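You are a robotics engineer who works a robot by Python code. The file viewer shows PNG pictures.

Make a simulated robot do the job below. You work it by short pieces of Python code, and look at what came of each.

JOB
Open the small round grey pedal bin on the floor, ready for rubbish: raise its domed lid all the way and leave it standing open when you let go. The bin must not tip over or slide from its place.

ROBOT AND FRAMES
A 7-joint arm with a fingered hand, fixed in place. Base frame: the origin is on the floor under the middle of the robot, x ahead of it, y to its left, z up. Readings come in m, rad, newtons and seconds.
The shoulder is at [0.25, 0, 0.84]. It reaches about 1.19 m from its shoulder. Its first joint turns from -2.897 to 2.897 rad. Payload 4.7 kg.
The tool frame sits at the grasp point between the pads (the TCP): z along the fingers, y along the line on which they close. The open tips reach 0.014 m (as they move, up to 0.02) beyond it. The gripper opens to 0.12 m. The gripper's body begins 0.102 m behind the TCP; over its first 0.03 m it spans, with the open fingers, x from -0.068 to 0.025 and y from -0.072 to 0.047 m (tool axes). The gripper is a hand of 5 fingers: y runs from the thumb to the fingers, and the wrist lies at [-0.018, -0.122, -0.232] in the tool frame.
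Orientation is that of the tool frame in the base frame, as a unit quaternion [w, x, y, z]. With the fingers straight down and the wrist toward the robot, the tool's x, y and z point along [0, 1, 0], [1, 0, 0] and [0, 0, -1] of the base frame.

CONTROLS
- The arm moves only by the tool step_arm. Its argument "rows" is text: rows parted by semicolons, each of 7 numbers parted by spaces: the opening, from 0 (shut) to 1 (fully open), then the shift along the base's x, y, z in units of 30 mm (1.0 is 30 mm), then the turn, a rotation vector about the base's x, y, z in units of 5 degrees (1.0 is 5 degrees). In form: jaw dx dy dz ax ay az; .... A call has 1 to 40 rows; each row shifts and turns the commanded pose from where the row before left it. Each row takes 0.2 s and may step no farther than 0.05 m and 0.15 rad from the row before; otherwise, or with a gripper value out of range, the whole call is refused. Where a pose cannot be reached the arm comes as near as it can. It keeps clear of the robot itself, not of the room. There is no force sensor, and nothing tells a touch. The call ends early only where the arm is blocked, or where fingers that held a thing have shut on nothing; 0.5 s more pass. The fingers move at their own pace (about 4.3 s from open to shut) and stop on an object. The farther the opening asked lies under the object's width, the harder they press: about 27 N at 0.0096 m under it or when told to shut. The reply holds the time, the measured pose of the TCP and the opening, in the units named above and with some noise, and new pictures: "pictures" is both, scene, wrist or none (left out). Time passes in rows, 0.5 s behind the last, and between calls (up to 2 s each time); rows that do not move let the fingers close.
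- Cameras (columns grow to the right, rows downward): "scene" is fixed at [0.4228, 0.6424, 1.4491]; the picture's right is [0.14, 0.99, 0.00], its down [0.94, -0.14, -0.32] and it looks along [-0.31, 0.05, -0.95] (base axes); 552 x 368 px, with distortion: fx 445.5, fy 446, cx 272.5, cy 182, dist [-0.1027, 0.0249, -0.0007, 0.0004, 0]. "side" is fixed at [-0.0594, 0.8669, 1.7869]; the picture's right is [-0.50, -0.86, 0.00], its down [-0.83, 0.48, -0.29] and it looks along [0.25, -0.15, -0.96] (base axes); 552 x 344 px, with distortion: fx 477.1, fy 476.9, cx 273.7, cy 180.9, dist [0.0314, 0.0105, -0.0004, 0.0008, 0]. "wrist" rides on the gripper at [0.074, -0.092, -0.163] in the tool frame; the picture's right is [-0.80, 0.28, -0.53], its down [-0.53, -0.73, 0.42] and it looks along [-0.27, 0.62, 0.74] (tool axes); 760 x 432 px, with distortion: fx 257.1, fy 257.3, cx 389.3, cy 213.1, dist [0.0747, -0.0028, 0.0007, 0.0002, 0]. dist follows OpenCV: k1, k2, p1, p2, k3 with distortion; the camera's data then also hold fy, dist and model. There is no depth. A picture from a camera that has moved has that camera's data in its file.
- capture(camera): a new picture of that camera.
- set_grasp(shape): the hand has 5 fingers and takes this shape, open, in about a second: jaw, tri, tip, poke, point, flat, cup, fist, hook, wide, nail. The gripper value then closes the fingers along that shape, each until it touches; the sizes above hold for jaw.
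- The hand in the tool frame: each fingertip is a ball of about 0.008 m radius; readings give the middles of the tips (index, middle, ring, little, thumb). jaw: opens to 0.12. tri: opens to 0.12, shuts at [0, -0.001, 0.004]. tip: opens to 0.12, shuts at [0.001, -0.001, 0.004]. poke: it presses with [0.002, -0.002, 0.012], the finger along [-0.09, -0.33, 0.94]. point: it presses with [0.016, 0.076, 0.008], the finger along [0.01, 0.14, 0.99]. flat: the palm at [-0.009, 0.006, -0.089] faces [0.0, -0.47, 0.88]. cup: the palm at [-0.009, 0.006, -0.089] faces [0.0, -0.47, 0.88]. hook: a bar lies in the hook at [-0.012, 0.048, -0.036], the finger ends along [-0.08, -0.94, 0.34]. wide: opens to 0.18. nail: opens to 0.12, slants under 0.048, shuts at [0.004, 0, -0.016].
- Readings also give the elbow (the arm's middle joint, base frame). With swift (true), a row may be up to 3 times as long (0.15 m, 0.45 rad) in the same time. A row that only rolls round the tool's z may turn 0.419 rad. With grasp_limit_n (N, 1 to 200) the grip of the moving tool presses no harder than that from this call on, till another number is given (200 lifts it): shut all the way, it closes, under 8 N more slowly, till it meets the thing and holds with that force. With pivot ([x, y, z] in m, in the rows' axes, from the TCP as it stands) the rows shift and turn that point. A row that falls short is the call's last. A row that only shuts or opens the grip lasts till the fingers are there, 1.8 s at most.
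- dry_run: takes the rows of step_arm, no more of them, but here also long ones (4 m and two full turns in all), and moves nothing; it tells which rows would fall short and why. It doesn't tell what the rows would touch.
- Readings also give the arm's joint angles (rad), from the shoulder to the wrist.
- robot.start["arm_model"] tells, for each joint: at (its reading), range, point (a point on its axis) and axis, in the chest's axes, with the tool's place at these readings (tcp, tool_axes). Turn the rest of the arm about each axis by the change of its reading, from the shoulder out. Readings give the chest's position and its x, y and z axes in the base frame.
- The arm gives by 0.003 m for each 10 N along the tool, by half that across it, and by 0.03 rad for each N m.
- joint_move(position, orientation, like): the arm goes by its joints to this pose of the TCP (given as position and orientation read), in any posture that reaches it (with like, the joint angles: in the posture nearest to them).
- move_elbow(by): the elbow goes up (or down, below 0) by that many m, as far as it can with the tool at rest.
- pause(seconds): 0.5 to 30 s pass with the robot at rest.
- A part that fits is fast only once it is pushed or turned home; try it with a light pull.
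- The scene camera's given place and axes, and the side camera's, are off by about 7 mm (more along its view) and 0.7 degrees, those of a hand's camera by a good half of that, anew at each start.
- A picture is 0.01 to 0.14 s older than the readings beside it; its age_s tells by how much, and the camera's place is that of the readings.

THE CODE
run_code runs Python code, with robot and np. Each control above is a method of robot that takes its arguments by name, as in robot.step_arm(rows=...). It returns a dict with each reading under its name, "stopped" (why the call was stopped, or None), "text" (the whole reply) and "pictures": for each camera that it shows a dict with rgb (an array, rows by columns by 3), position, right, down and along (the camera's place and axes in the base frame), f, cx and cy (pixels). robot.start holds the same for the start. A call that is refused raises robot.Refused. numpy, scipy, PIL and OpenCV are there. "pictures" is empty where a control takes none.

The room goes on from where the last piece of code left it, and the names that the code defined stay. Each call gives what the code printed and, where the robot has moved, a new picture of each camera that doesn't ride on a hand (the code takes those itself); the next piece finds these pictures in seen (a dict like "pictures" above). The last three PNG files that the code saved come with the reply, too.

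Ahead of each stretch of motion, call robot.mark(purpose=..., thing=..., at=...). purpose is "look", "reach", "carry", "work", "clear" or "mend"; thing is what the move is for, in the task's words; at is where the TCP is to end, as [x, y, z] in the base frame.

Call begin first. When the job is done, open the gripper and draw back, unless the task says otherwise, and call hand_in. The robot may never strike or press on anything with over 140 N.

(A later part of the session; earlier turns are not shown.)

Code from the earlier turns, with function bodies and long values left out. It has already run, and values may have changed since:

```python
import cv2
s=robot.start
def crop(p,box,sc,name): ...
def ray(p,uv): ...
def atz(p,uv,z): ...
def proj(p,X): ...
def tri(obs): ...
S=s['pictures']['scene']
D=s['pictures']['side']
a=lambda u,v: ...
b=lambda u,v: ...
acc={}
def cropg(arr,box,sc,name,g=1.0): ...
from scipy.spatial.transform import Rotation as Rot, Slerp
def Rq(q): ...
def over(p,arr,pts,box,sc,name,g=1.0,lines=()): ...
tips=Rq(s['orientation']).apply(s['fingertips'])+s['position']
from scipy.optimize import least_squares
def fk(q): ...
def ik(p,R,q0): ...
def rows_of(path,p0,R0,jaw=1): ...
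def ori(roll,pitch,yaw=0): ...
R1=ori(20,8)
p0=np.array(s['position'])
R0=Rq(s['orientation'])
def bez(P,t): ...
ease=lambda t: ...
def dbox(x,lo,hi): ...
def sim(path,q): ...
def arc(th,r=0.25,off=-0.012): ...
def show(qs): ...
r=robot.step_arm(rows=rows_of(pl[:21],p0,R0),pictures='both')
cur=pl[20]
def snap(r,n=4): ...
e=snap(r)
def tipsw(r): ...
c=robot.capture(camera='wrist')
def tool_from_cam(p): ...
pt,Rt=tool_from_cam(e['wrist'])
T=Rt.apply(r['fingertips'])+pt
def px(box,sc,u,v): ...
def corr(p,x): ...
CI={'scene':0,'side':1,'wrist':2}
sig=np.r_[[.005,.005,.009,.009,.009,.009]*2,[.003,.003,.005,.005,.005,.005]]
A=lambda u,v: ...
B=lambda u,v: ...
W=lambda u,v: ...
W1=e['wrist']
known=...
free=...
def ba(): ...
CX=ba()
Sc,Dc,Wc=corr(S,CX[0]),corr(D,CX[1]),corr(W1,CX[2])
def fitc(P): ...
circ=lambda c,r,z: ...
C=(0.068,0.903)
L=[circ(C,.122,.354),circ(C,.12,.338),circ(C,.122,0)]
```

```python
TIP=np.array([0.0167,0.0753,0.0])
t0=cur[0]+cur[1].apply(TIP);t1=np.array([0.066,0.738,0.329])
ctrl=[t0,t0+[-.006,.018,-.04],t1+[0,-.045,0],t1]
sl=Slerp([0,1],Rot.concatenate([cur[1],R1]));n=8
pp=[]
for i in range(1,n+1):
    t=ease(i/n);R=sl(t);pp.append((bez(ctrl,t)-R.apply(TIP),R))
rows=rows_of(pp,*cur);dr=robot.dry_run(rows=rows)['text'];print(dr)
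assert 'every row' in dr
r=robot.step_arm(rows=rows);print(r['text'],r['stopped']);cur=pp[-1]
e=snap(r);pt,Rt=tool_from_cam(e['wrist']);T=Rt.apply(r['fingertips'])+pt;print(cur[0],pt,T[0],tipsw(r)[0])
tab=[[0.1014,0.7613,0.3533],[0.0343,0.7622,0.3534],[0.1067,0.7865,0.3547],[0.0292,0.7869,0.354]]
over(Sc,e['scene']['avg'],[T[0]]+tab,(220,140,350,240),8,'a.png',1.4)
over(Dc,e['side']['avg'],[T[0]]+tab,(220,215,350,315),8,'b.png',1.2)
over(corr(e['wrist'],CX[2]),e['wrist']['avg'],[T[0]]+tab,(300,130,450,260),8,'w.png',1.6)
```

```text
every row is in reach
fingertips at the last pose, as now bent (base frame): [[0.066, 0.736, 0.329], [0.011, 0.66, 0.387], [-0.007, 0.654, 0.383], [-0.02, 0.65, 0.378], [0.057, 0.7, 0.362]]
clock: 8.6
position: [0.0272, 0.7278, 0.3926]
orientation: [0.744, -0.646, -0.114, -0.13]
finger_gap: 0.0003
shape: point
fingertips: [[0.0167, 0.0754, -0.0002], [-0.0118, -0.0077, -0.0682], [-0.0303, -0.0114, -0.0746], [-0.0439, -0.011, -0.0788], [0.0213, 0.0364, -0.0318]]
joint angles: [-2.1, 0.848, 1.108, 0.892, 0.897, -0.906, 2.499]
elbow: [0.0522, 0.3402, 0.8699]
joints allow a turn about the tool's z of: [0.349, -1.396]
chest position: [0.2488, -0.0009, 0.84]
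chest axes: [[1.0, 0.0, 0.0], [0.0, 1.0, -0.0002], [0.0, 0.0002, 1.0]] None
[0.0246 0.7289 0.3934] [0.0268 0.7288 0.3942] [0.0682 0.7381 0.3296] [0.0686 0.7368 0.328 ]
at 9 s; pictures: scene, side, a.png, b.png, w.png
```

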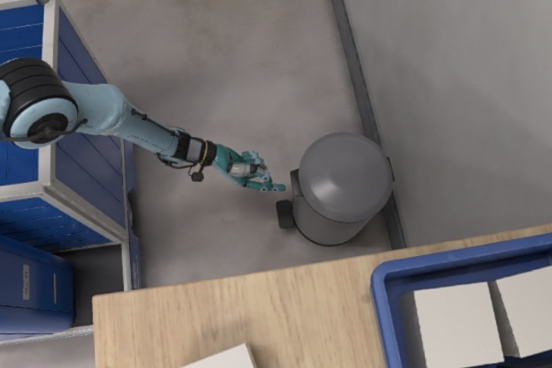

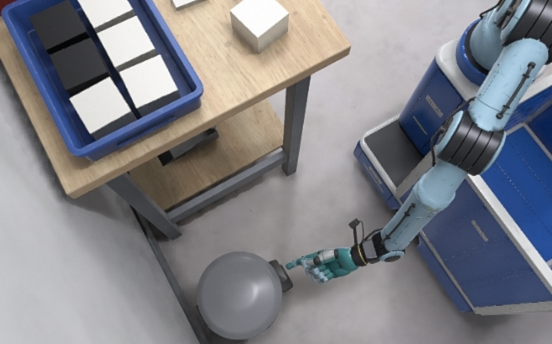

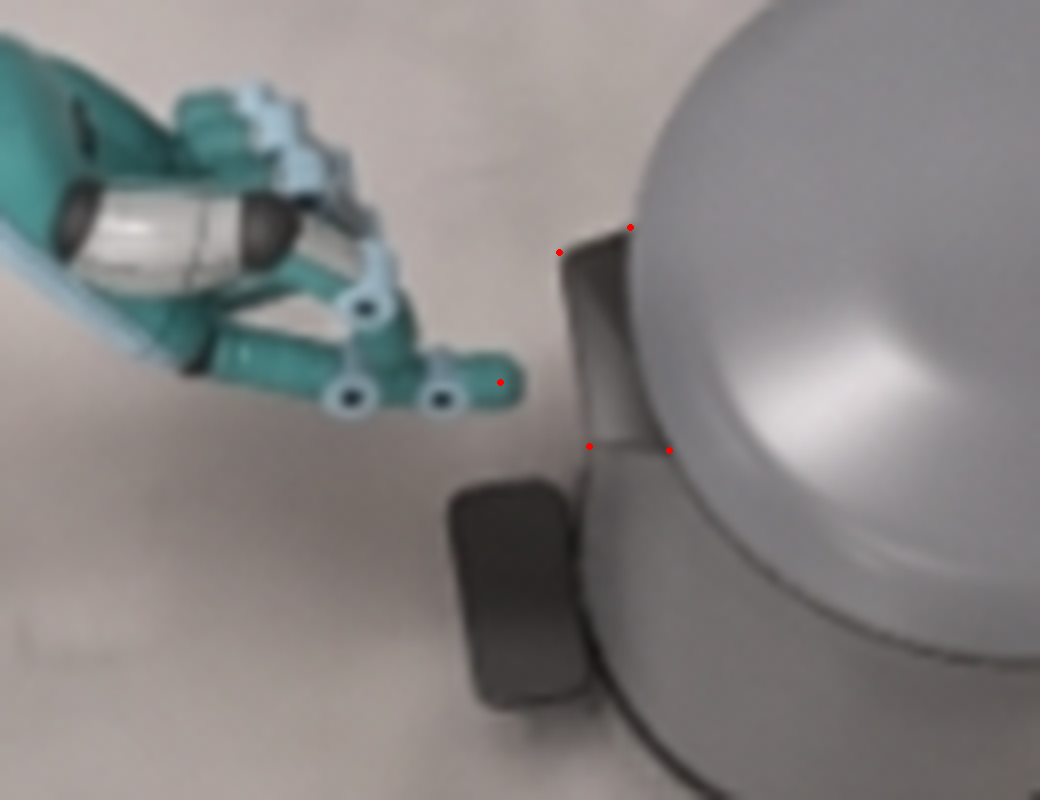

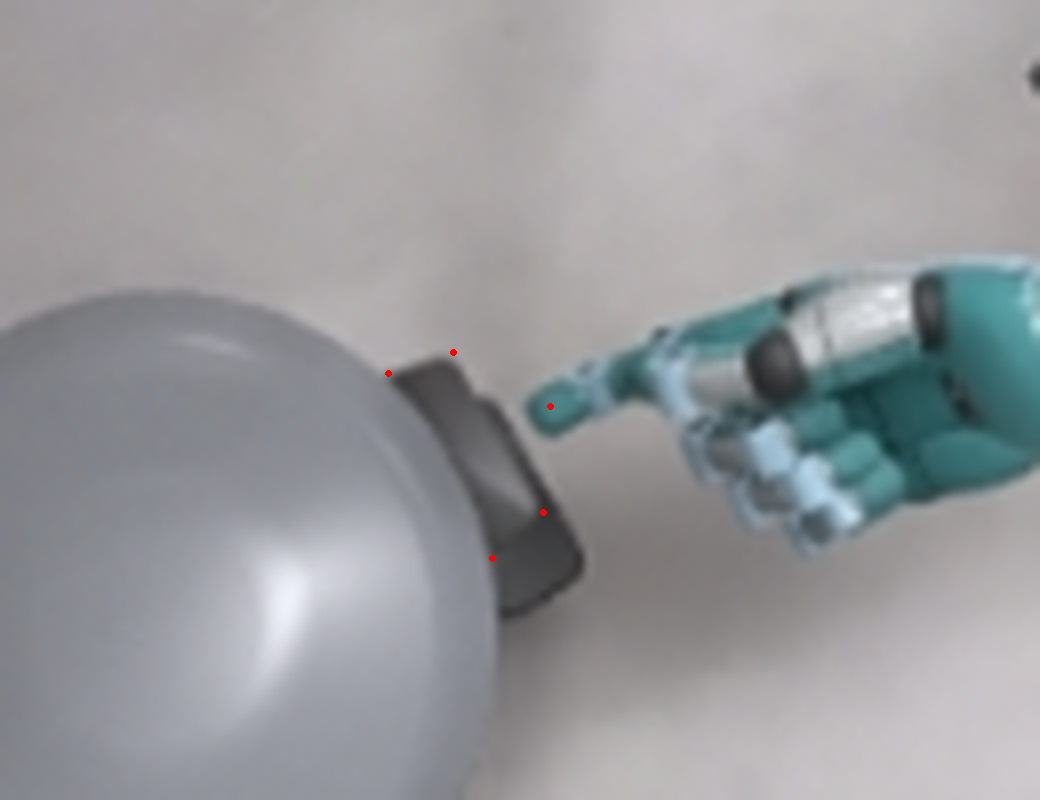

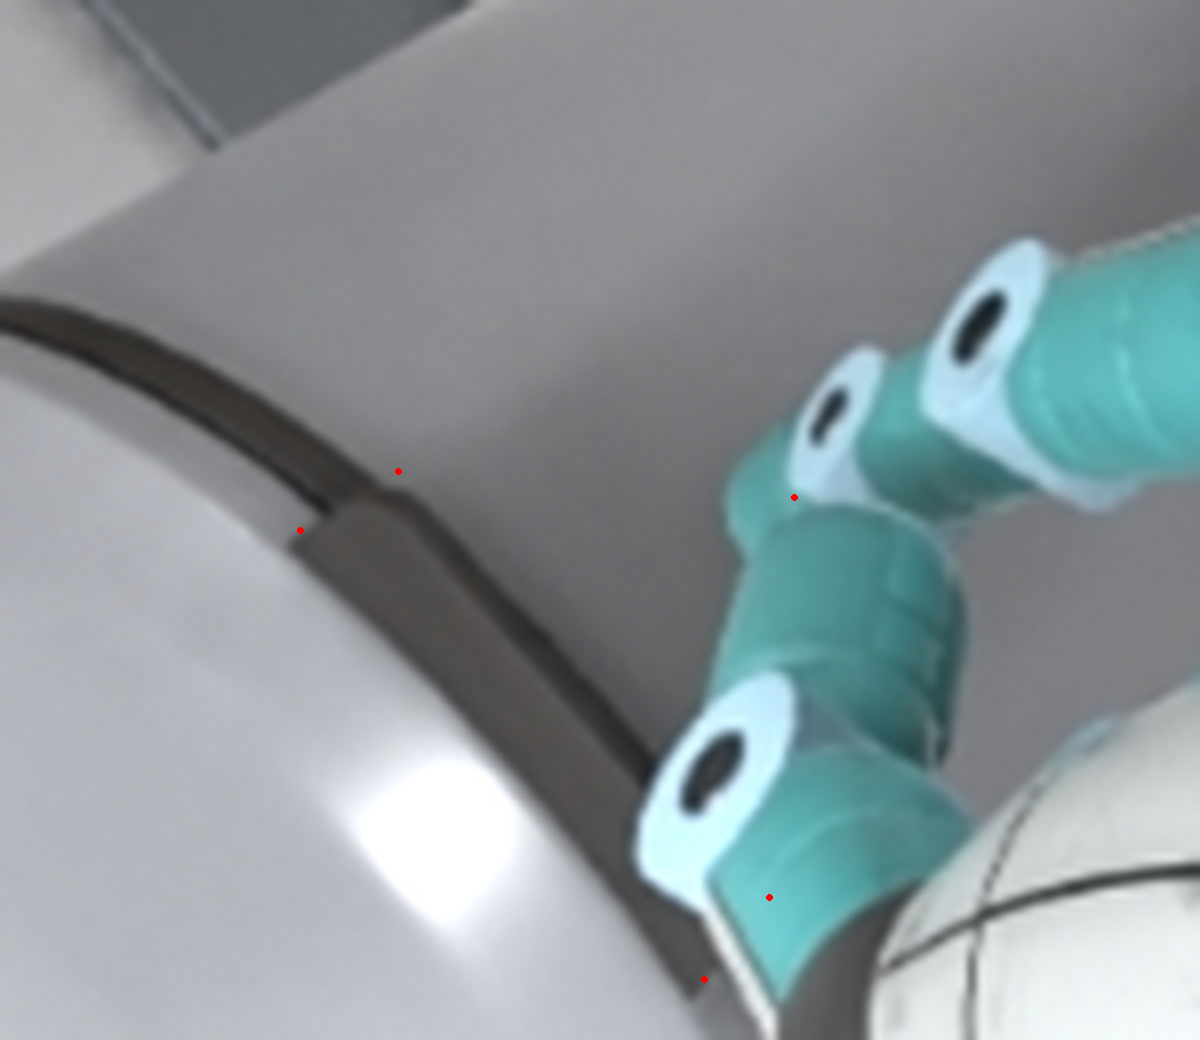

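```python
HG=np.array([0.066,1.028,0.35])
tp=[np.array([0.066,0.750,0.3295]),np.array([0.066,0.761,0.3305]),np.array([0.066,0.768,0.333]),np.array([0.066,0.770,0.338])]
for th in [1,3.5,7,11,15.5,20,25,30,35,40,45,50,55,60,64.5,68,70]:
    tp.append(arc(th,np.interp(th,[5,22],[.258,.251]),-0.009))
pp=[(t-R1.apply(TIP),R1) for t in tp]
rows=rows_of(pp,*cur);dr=robot.dry_run(rows=rows)['text'];print(dr)
assert 'every row' in dr
robot.mark(purpose="work",thing="domed lid of the pedal bin",at=(arc(95,.251,-.009)-R1.apply(TIP)).round(3).tolist())
r=robot.step_arm(rows=rows);print(r['text'],r['stopped']);cur=pp[-1]
e=snap(r);pt,Rt=tool_from_cam(e['wrist']);T=Rt.apply(r['fingertips'])+pt;print(cur[0],pt,T[0],tipsw(r)[0])
C=(0.067,0.9065)
def lid(th,P,H=None):
    H=HG if H is None else H
    return Rot.from_euler('x',-th,degrees=True).apply(np.array(P)-H)+H
def views(e,th,H=None):
    L=[circ(C,.1225,0),circ(C,.123,.345),lid(th,circ(C,.125,.349),H)];P=list(lid(th,tab,H))+[T[0]]
    over(Sc,e['scene']['avg'],P,(260,100,460,260),5,'a.png',1.5,L)
    over(Dc,e['side']['avg'],P,(130,224,310,344),6,'b.png',1.4,L)
    over(corr(e['wrist'],CX[2]),e['wrist']['avg'],P,(250,0,700,330),3,'w.png',1.5,L)
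views(e,70)
```

```text
every row is in reach
fingertips at the last pose, as now bent (base frame): [[0.066, 0.932, 0.583], [0.011, 0.855, 0.641], [-0.007, 0.85, 0.637], [-0.02, 0.845, 0.632], [0.057, 0.895, 0.616]]
clock: 13.6
position: [0.0255, 0.924, 0.6464]
orientation: [0.743, -0.647, -0.115, -0.129]
finger_gap: 0.1144
shape: point
fingertips: [[0.0166, 0.0744, -0.0012], [-0.0118, -0.0077, -0.0682], [-0.0303, -0.0114, -0.0746], [-0.0439, -0.011, -0.0788], [0.0213, 0.0364, -0.0318]]
joint angles: [-1.965, 0.717, 0.745, 0.922, 1.178, -0.602, 1.963]
elbow: [0.0936, 0.3745, 1.0086]
joints allow a turn about the tool's z of: [0.524, -5.585]
chest position: [0.2488, -0.0009, 0.84]
chest axes: [[1.0, 0.0, 0.0], [0.0, 1.0, -0.0002], [0.0, 0.0002, 1.0]] None
[0.0246 0.9246 0.6472] [0.0257 0.9234 0.6477] [0.0666 0.9312 0.5838] [0.0664 0.9318 0.5826]
at 14 s; pictures: scene, side, a.png, b.png, w.png
```

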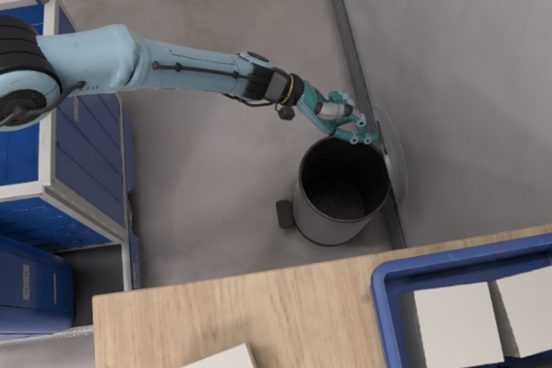

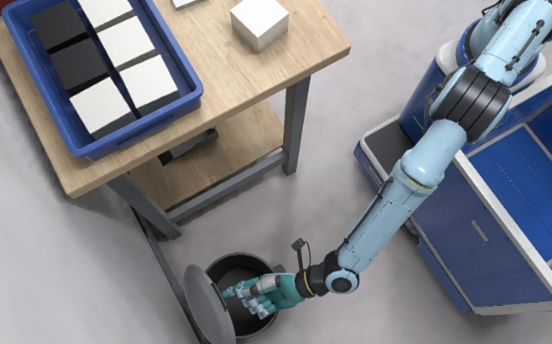

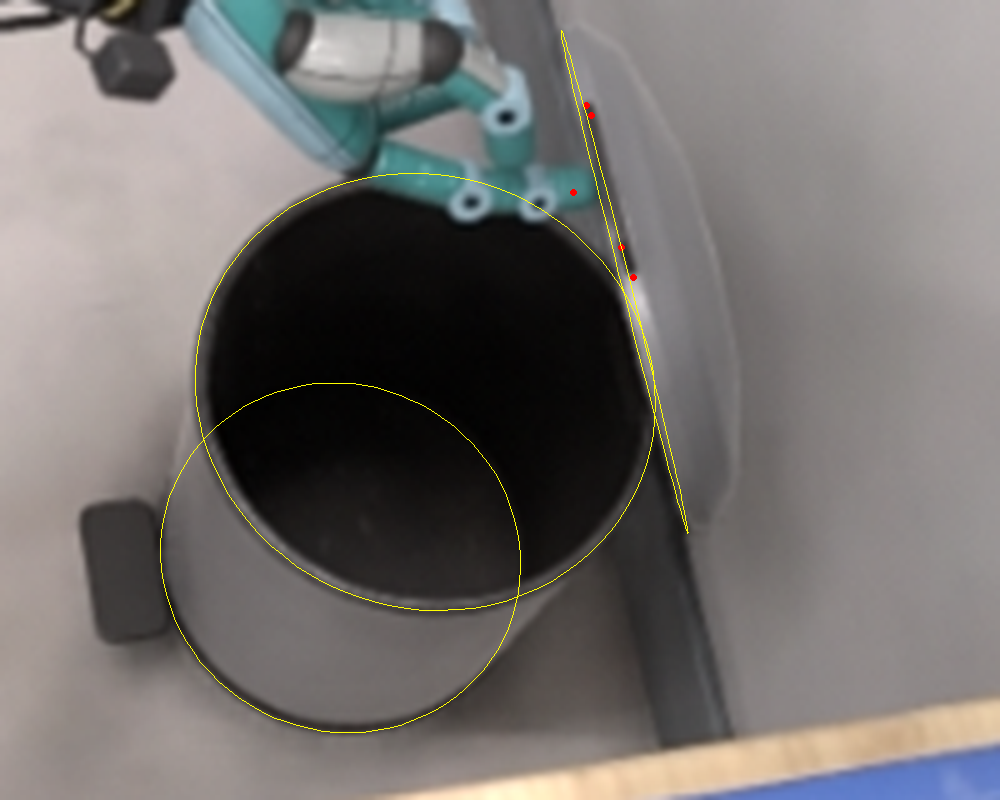

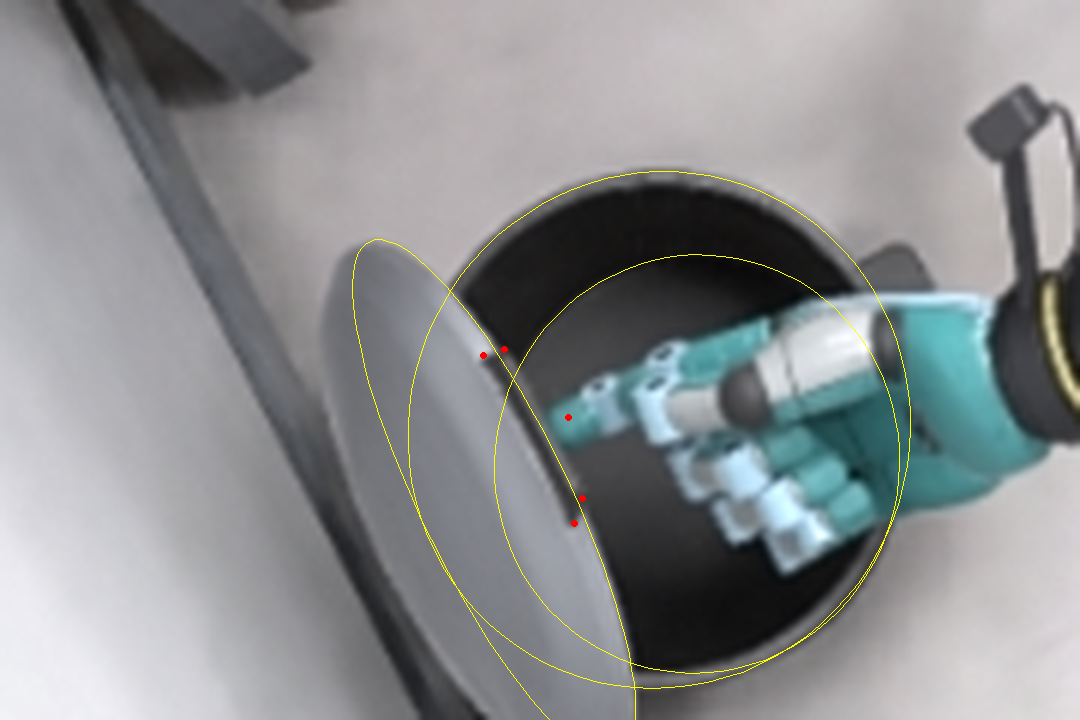

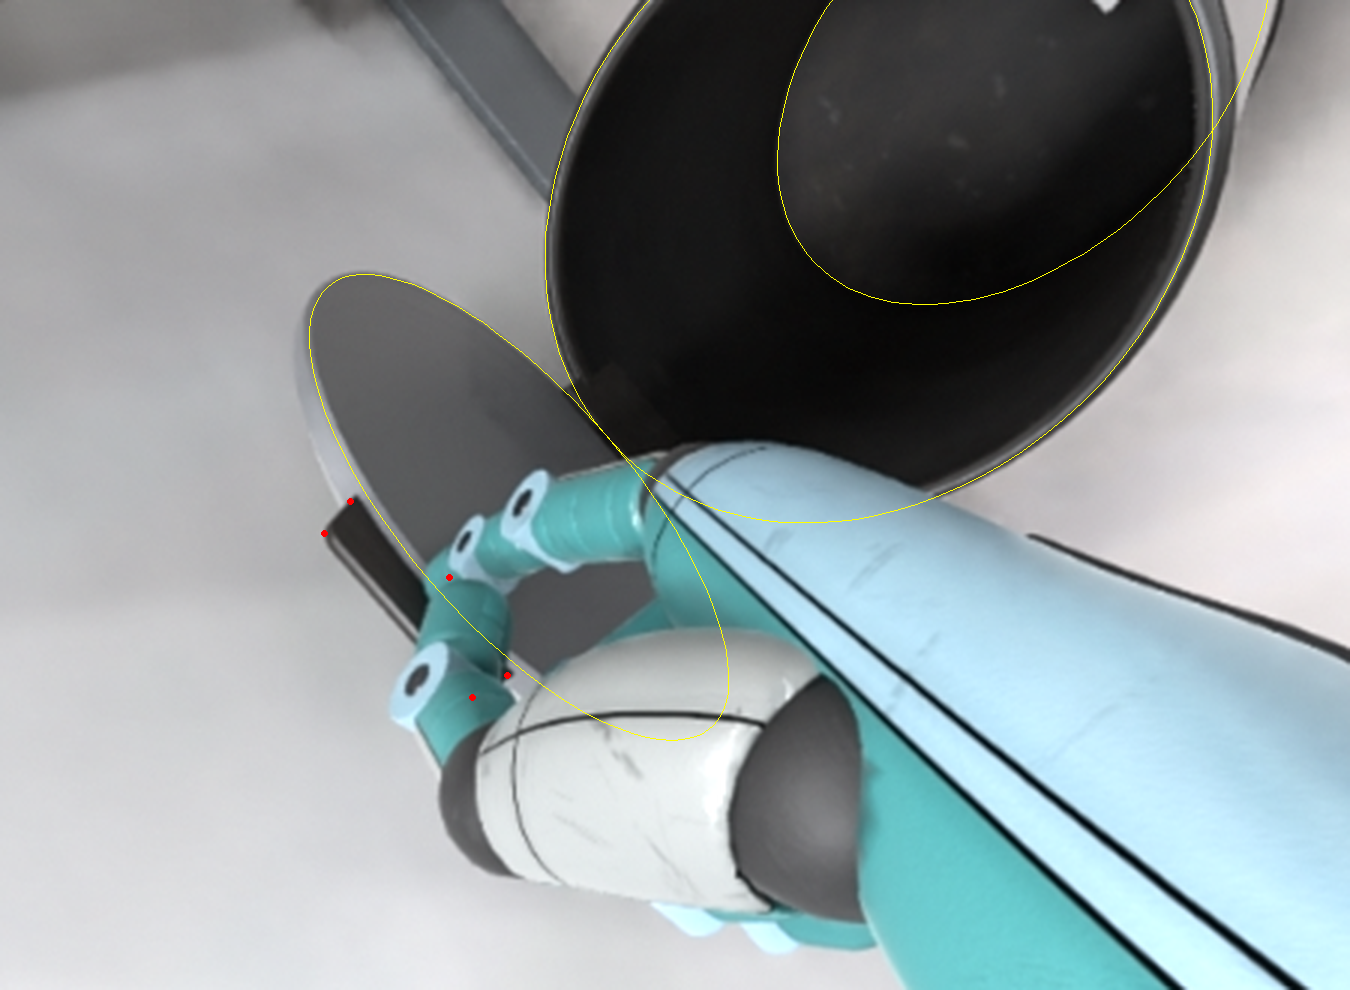

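```python
def go(ths,rr):
    global cur,r,e,T
    pp=[(arc(th,x,-0.009)-R1.apply(TIP),R1) for th,x in zip(ths,np.broadcast_to(rr,len(ths)))]
    r=robot.step_arm(rows=rows_of(pp,*cur));cur=pp[-1]
    e=snap(r);pt,Rt=tool_from_cam(e['wrist']);T=Rt.apply(r['fingertips'])+pt
    print(r['stopped'],r['clock'],'cmd',cur[0],'is',pt,'tip',T[0],r['fingertips'][0],r['finger_gap'],r['joint angles'])
def shift(A_,B_,box):
    g=lambda x:cv2.GaussianBlur(x.mean(2).astype(np.float32),(0,0),.8)[box[1]:box[3],box[0]:box[2]]
    M=np.eye(2,3,dtype=np.float32)
    cc,M=cv2.findTransformECC(g(A_),g(B_),M,cv2.MOTION_TRANSLATION,(3,100,1e-6),None,1);return M[:,2].round(2),round(cc,3)
e70=e
def binchk():
    print('pedal',shift(acc['scene'],e['scene']['avg'],(270,197,297,234)),'foot',shift(acc['scene'],e['scene']['avg'],(298,229,352,251)),'rim',shift(e70['scene']['avg'],e['scene']['avg'],(298,190,372,227)))
binchk()
go([72.5,75.5,78,80,81.5],[.250,.249,.248,.247,.246]);binchk();views(e,81.5)
```

```text
pedal (array([-0.03, -0.2 ], dtype=float32), 0.986) foot (array([-0.02,  0.19], dtype=float32), 0.937) rim (array([-0., -0.], dtype=float32), 1.0)
None 15.1 cmd [0.0246 0.9737 0.6564] is [0.0264 0.9709 0.6551] tip [0.0673 0.9795 0.5905] [0.0163, 0.0752, -0.0005] 0.0002 [-1.943, 0.84, 0.616, 0.845, 1.276, -0.557, 1.829]
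pedal (array([-0.07, -0.09], dtype=float32), 0.992) foot (array([-0.03,  0.19], dtype=float32), 0.914) rim (array([-0.12, -0.11], dtype=float32), 0.998)
at 15 s; pictures: scene, side, a.png, b.png, w.png
```

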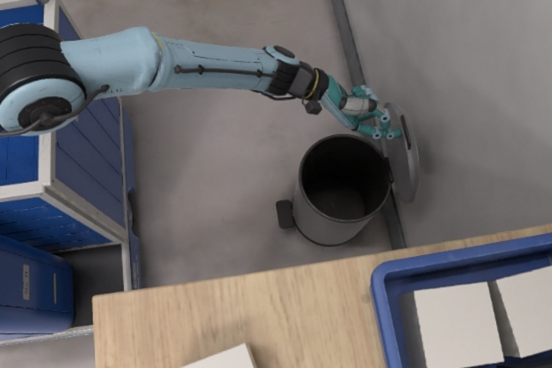

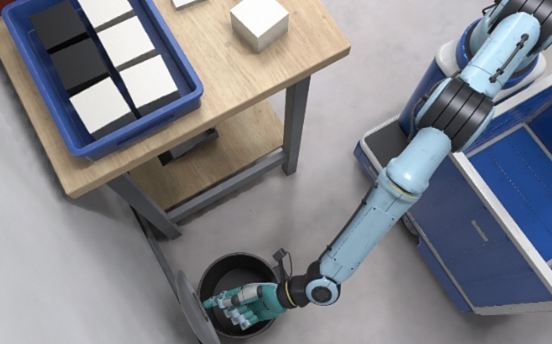

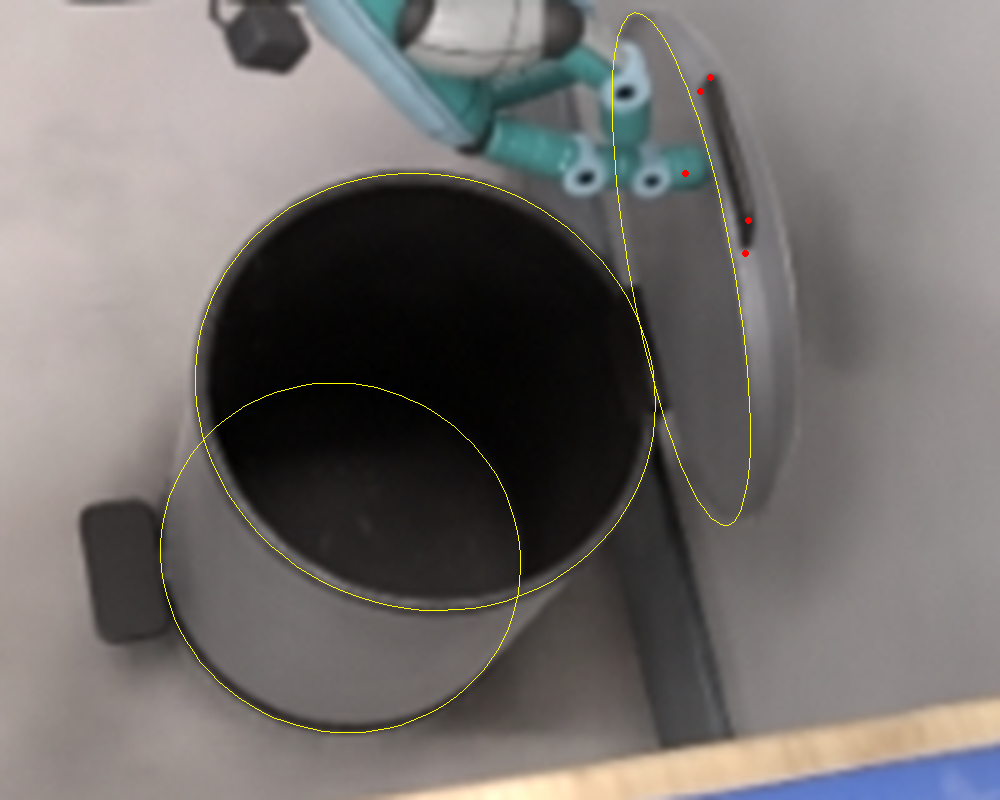

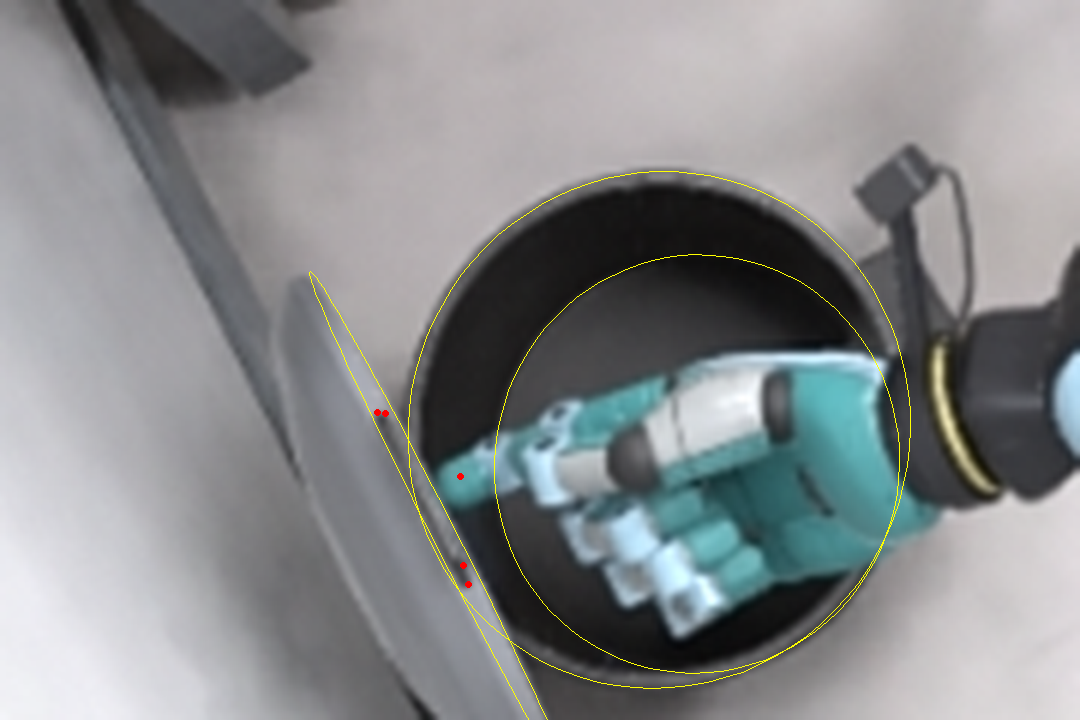

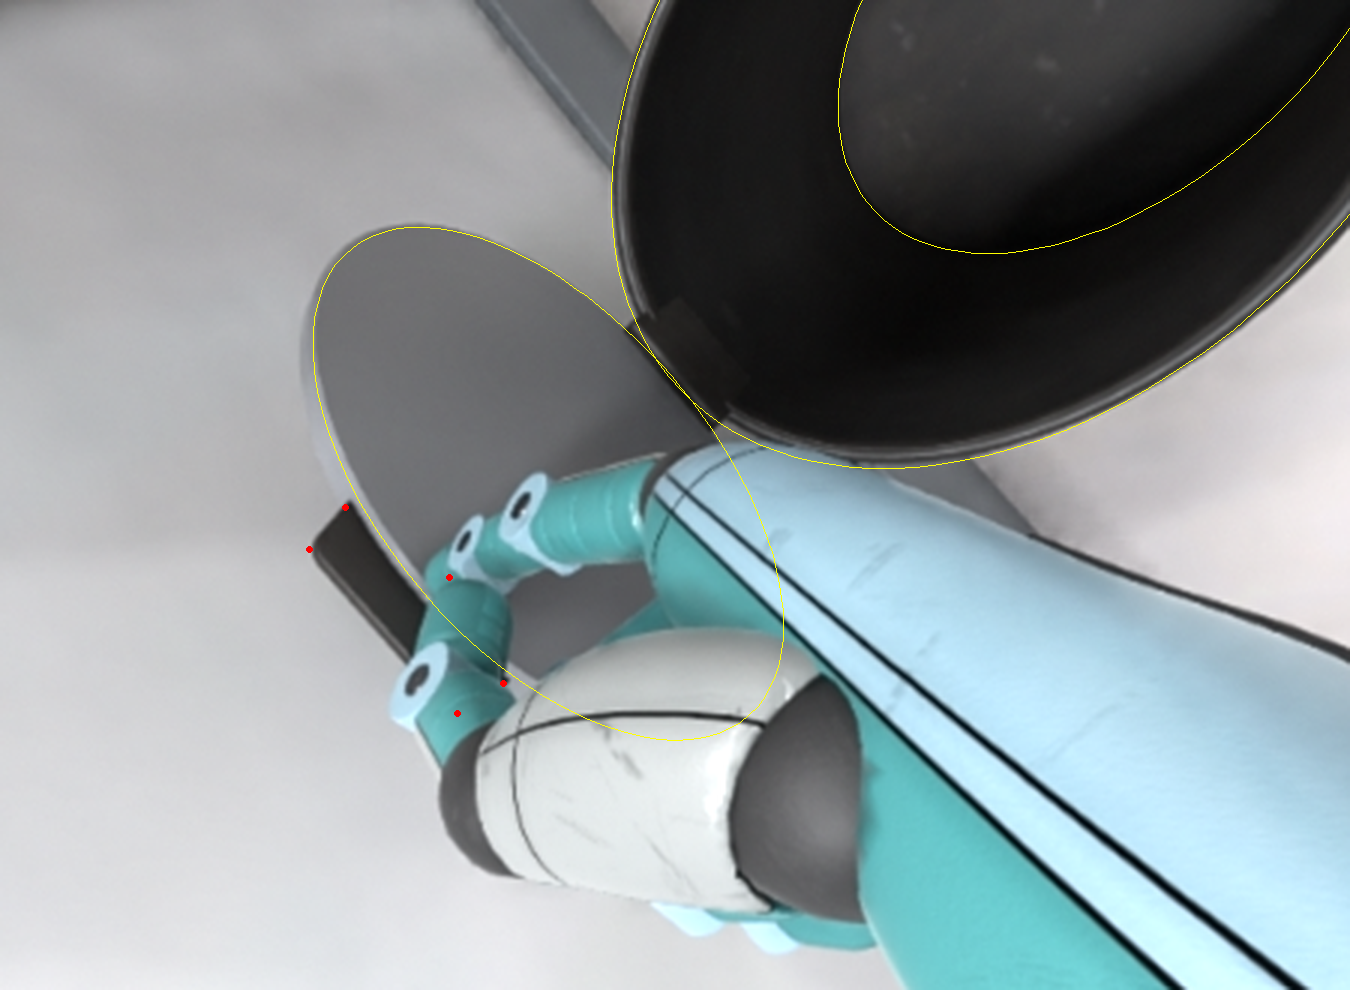

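```python
go([83,85,87,88.7,90],.246);binchk();views(e,90)
```

```text
None 16.5 cmd [0.0246 1.0099 0.6604] is [0.0249 1.0089 0.6606] tip [0.065  1.0173 0.5966] [0.0158, 0.0743, -0.0007] 0.0002 [-1.927, 0.958, 0.494, 0.777, 1.374, -0.529, 1.703]
pedal (array([-0.09,  0.03], dtype=float32), 0.988) foot (array([-0.02,  0.22], dtype=float32), 0.895) rim (array([-0.08, -0.05], dtype=float32), 0.996)
at 16 s; pictures: scene, side, a.png, b.png, w.png
```

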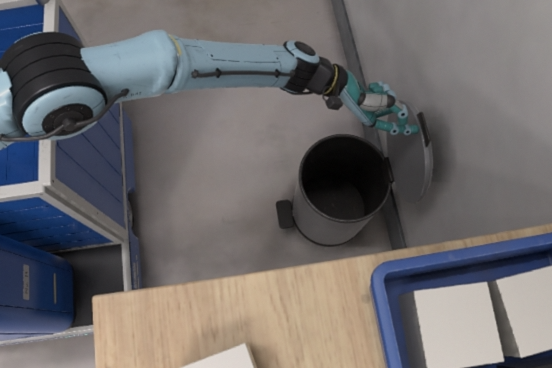

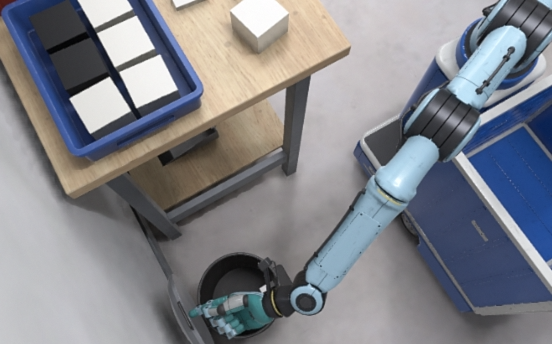

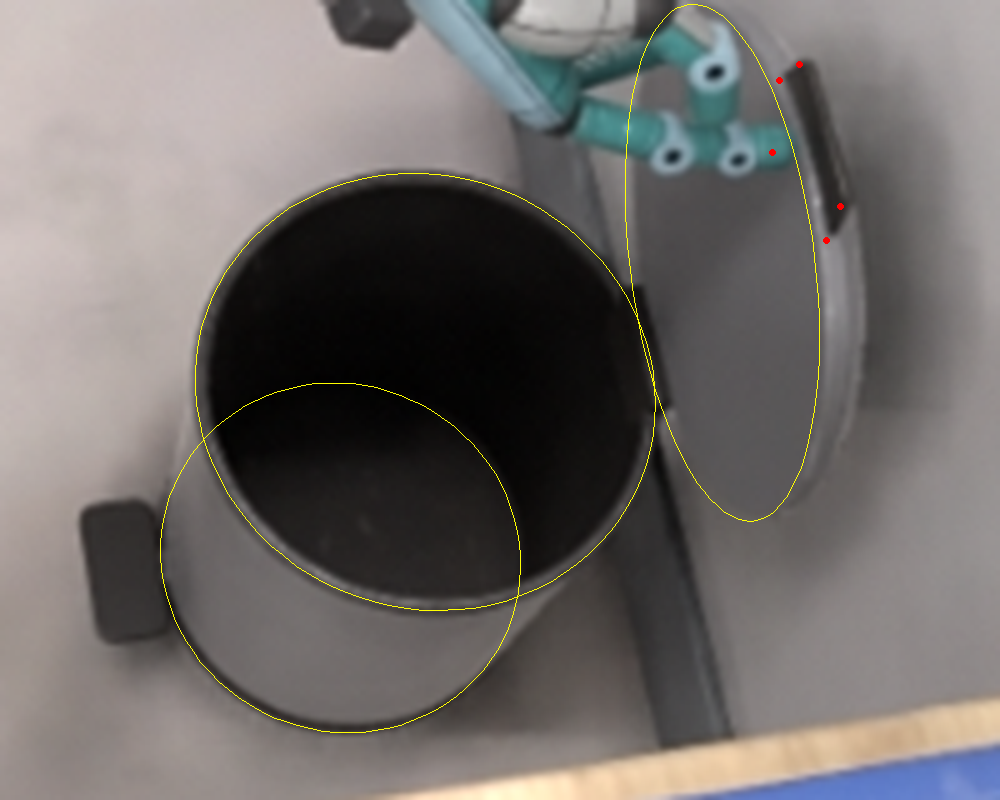

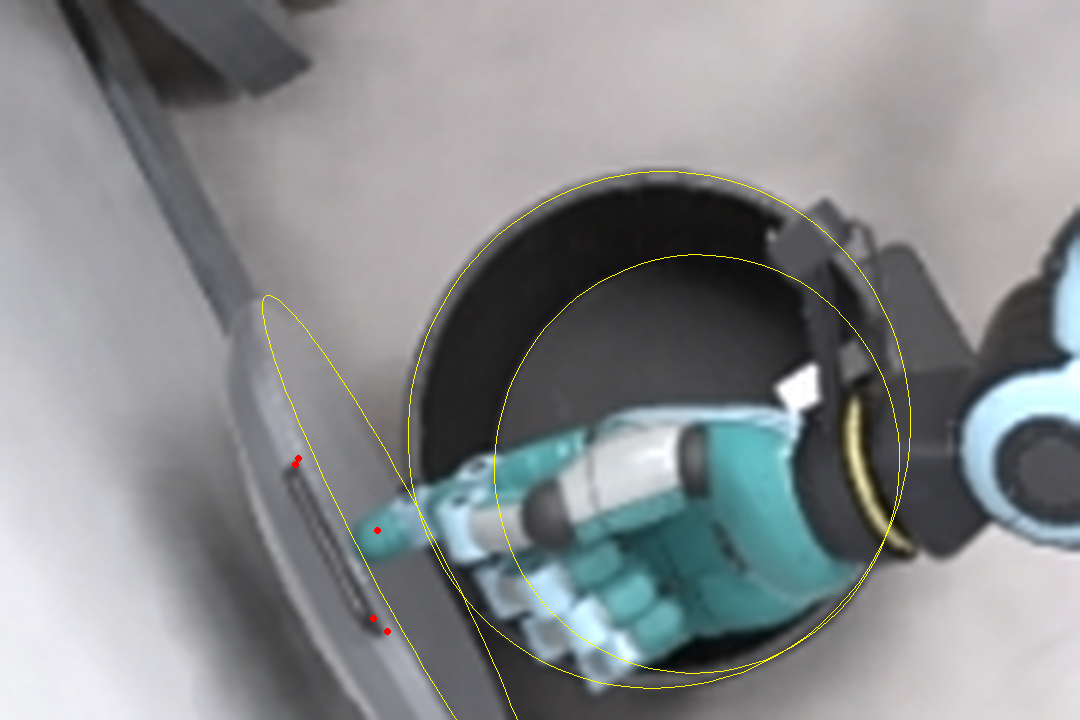

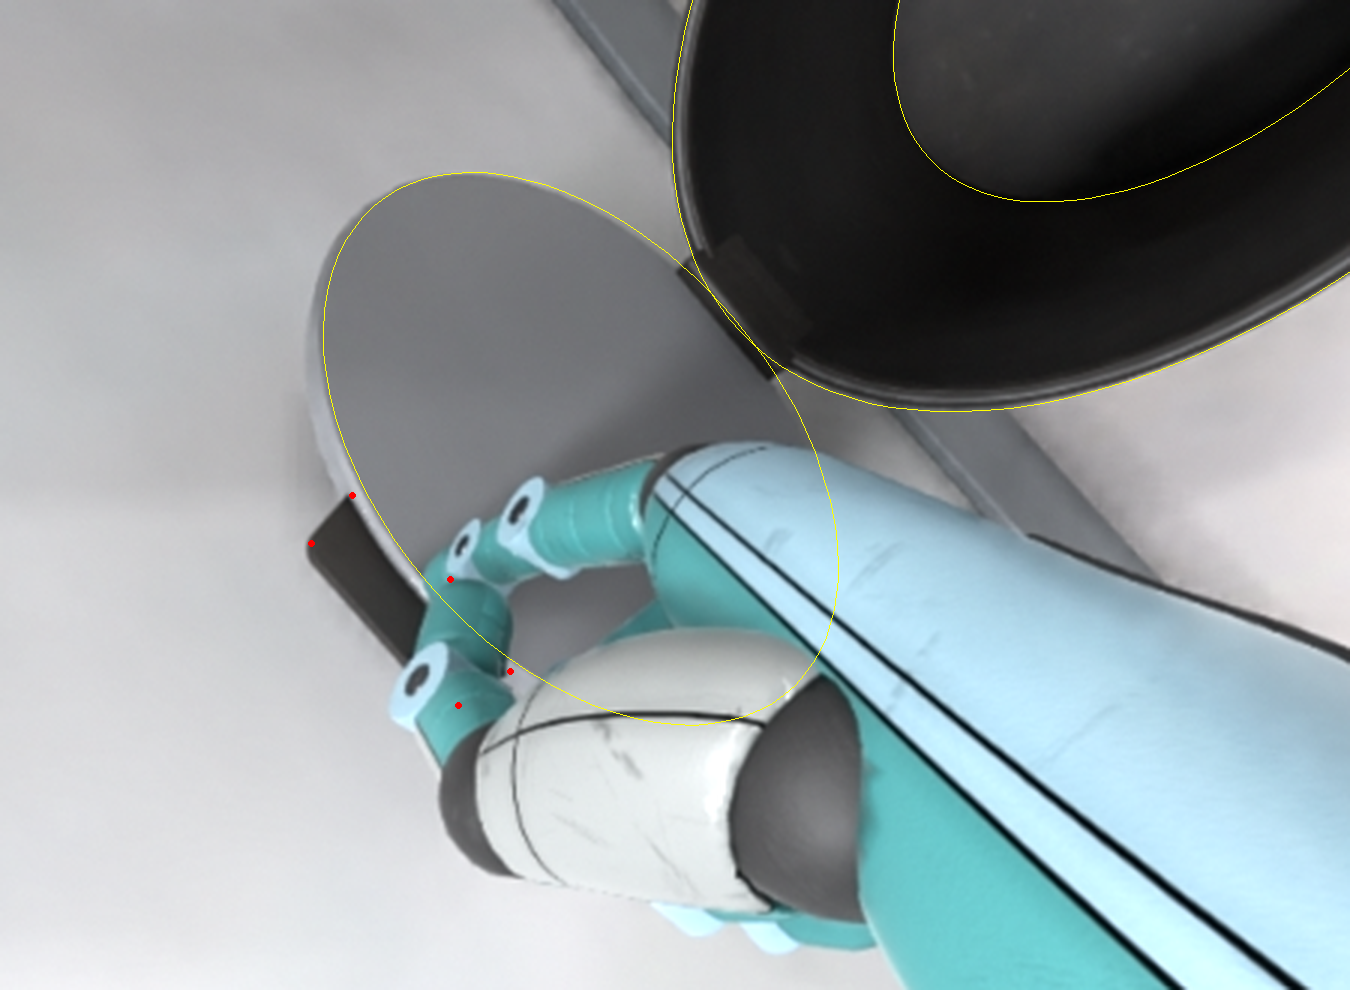

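```python
th=90
while th<95:
    go([th+1.25,th+2.5],.245);th+=2.5;binchk()
    sh=shift(e70['scene']['avg'],e['scene']['avg'],(298,190,372,227))[0]
    if abs(sh[0])>0.3 or np.linalg.norm(np.array(r['fingertips'][0])-TIP)>0.003 or r['stopped']: print('gives at',th);break
views(e,th)
```

```text
None 17.4 cmd [0.0246 1.0206 0.6596] is [0.0237 1.0174 0.6589] tip [0.0638 1.0258 0.5949] [0.0158, 0.0743, -0.0007] 0.0002 [-1.922, 0.997, 0.459, 0.756, 1.401, -0.522, 1.667]
pedal (array([-0.1 ,  0.03], dtype=float32), 0.986) foot (array([-0.  ,  0.23], dtype=float32), 0.893) rim (array([-0.09, -0.07], dtype=float32), 0.996)
None 18.2 cmd [0.0246 1.0313 0.6593] is [0.0245 1.0278 0.6589] tip [0.0647 1.0361 0.5949] [0.0158, 0.0743, -0.0007] 0.0002 [-1.918, 1.031, 0.421, 0.738, 1.436, -0.515, 1.625]
pedal (array([-0.1 ,  0.12], dtype=float32), 0.983) foot (array([-0.01,  0.23], dtype=float32), 0.908) rim (array([-0.15, -0.07], dtype=float32), 0.996)
at 18 s; pictures: scene, side, a.png, b.png, w.png
```

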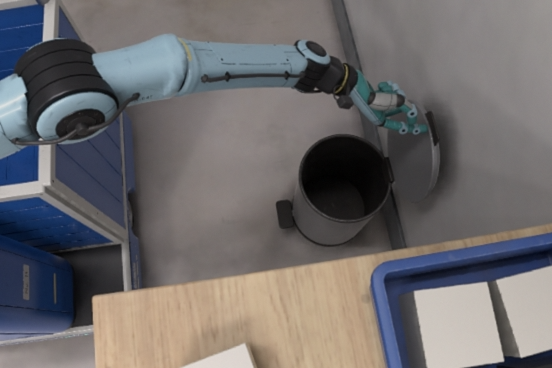

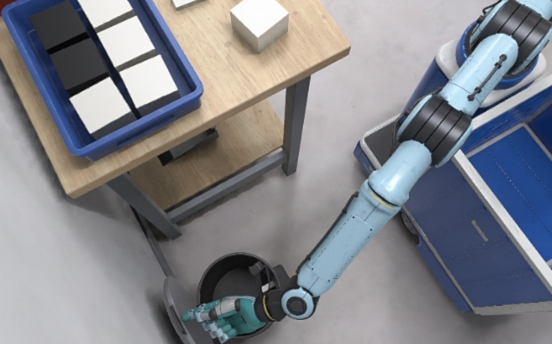

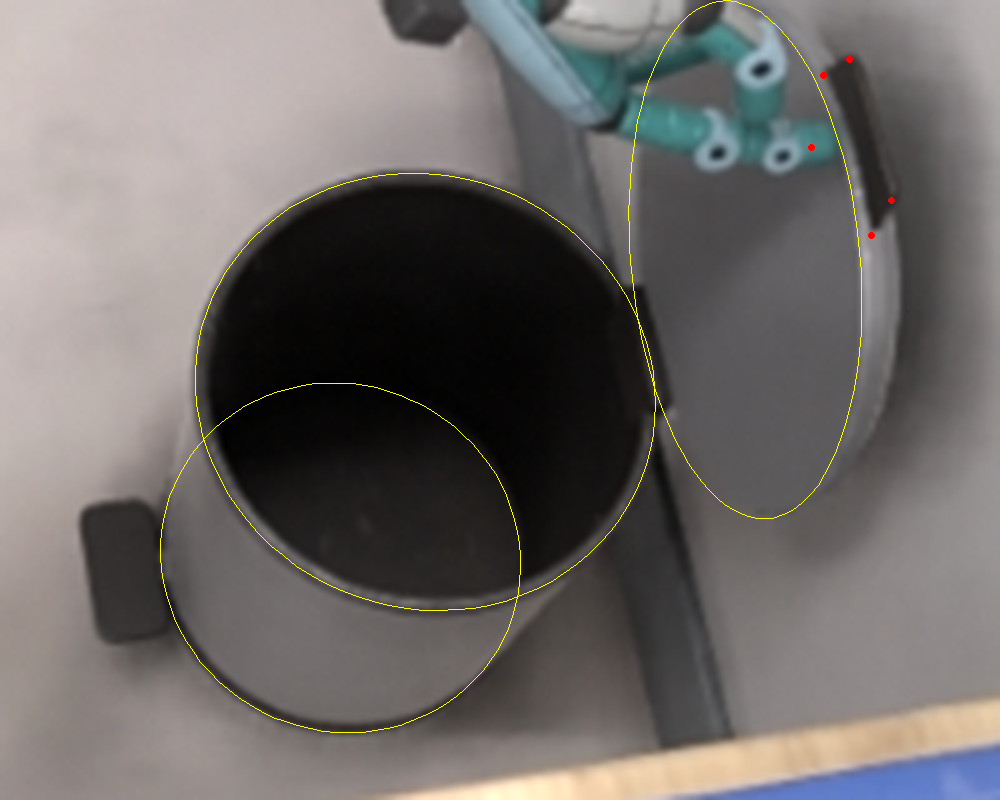

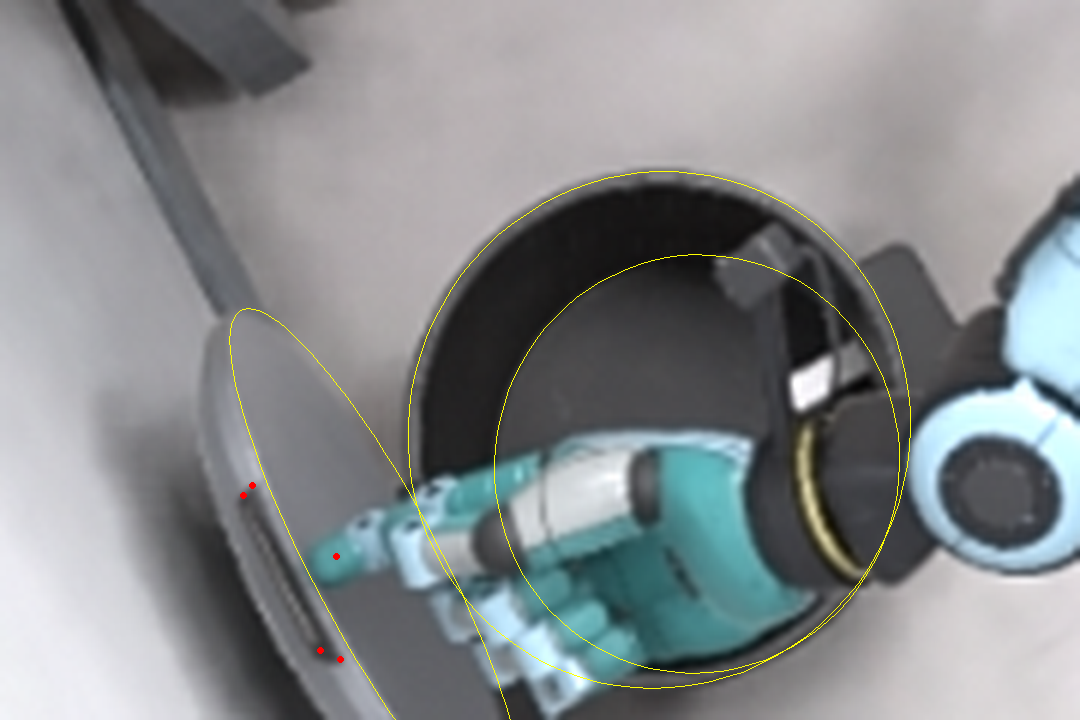

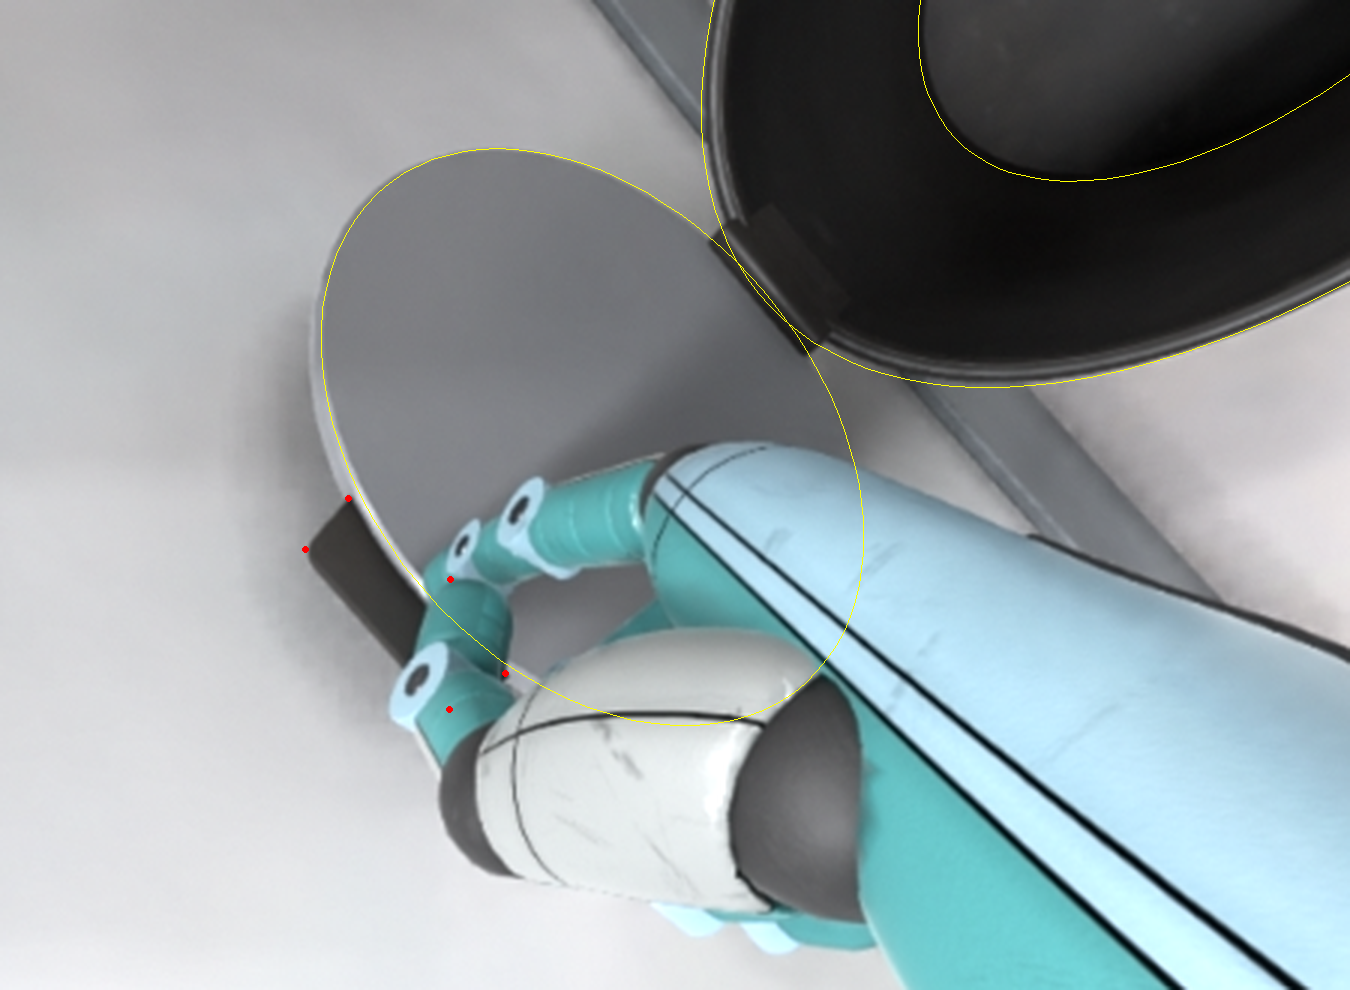

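```python
def nudge(d):
    global th
    prev=e
    go([th+d/2,th+d],.245);th+=d;binchk()
    sh=shift(e70['scene']['avg'],e['scene']['avg'],(298,190,372,227))[0]
    ls=shift(prev['scene']['avg'],e['scene']['avg'],(425,138,455,185));print(th,'lid moved px',ls)
    return abs(sh[0])>0.3 or np.linalg.norm(np.array(r['fingertips'][0])-TIP)>0.003 or r['stopped'] or ls[0][0]<0.7*d
while th<101:
    if nudge(2): print('gives at',th);break
views(e,th)
```

```text
None 19.1 cmd [0.0246 1.0399 0.6587] is [0.0247 1.0363 0.6571] tip [0.0661 1.0442 0.5945] [0.0172, 0.0735, 0.0] 0.1141 [-1.916, 1.07, 0.375, 0.726, 1.489, -0.515, 1.569]
pedal (array([ 0.17, -0.34], dtype=float32), 0.975) foot (array([0.17, 0.09], dtype=float32), 0.947) rim (array([ 1.36, -0.4 ], dtype=float32), 0.992)
97.0 lid moved px (array([2.89, 0.19], dtype=float32), 0.973)
gives at 97.0
at 19 s; pictures: scene, side, a.png, b.png, w.png
```

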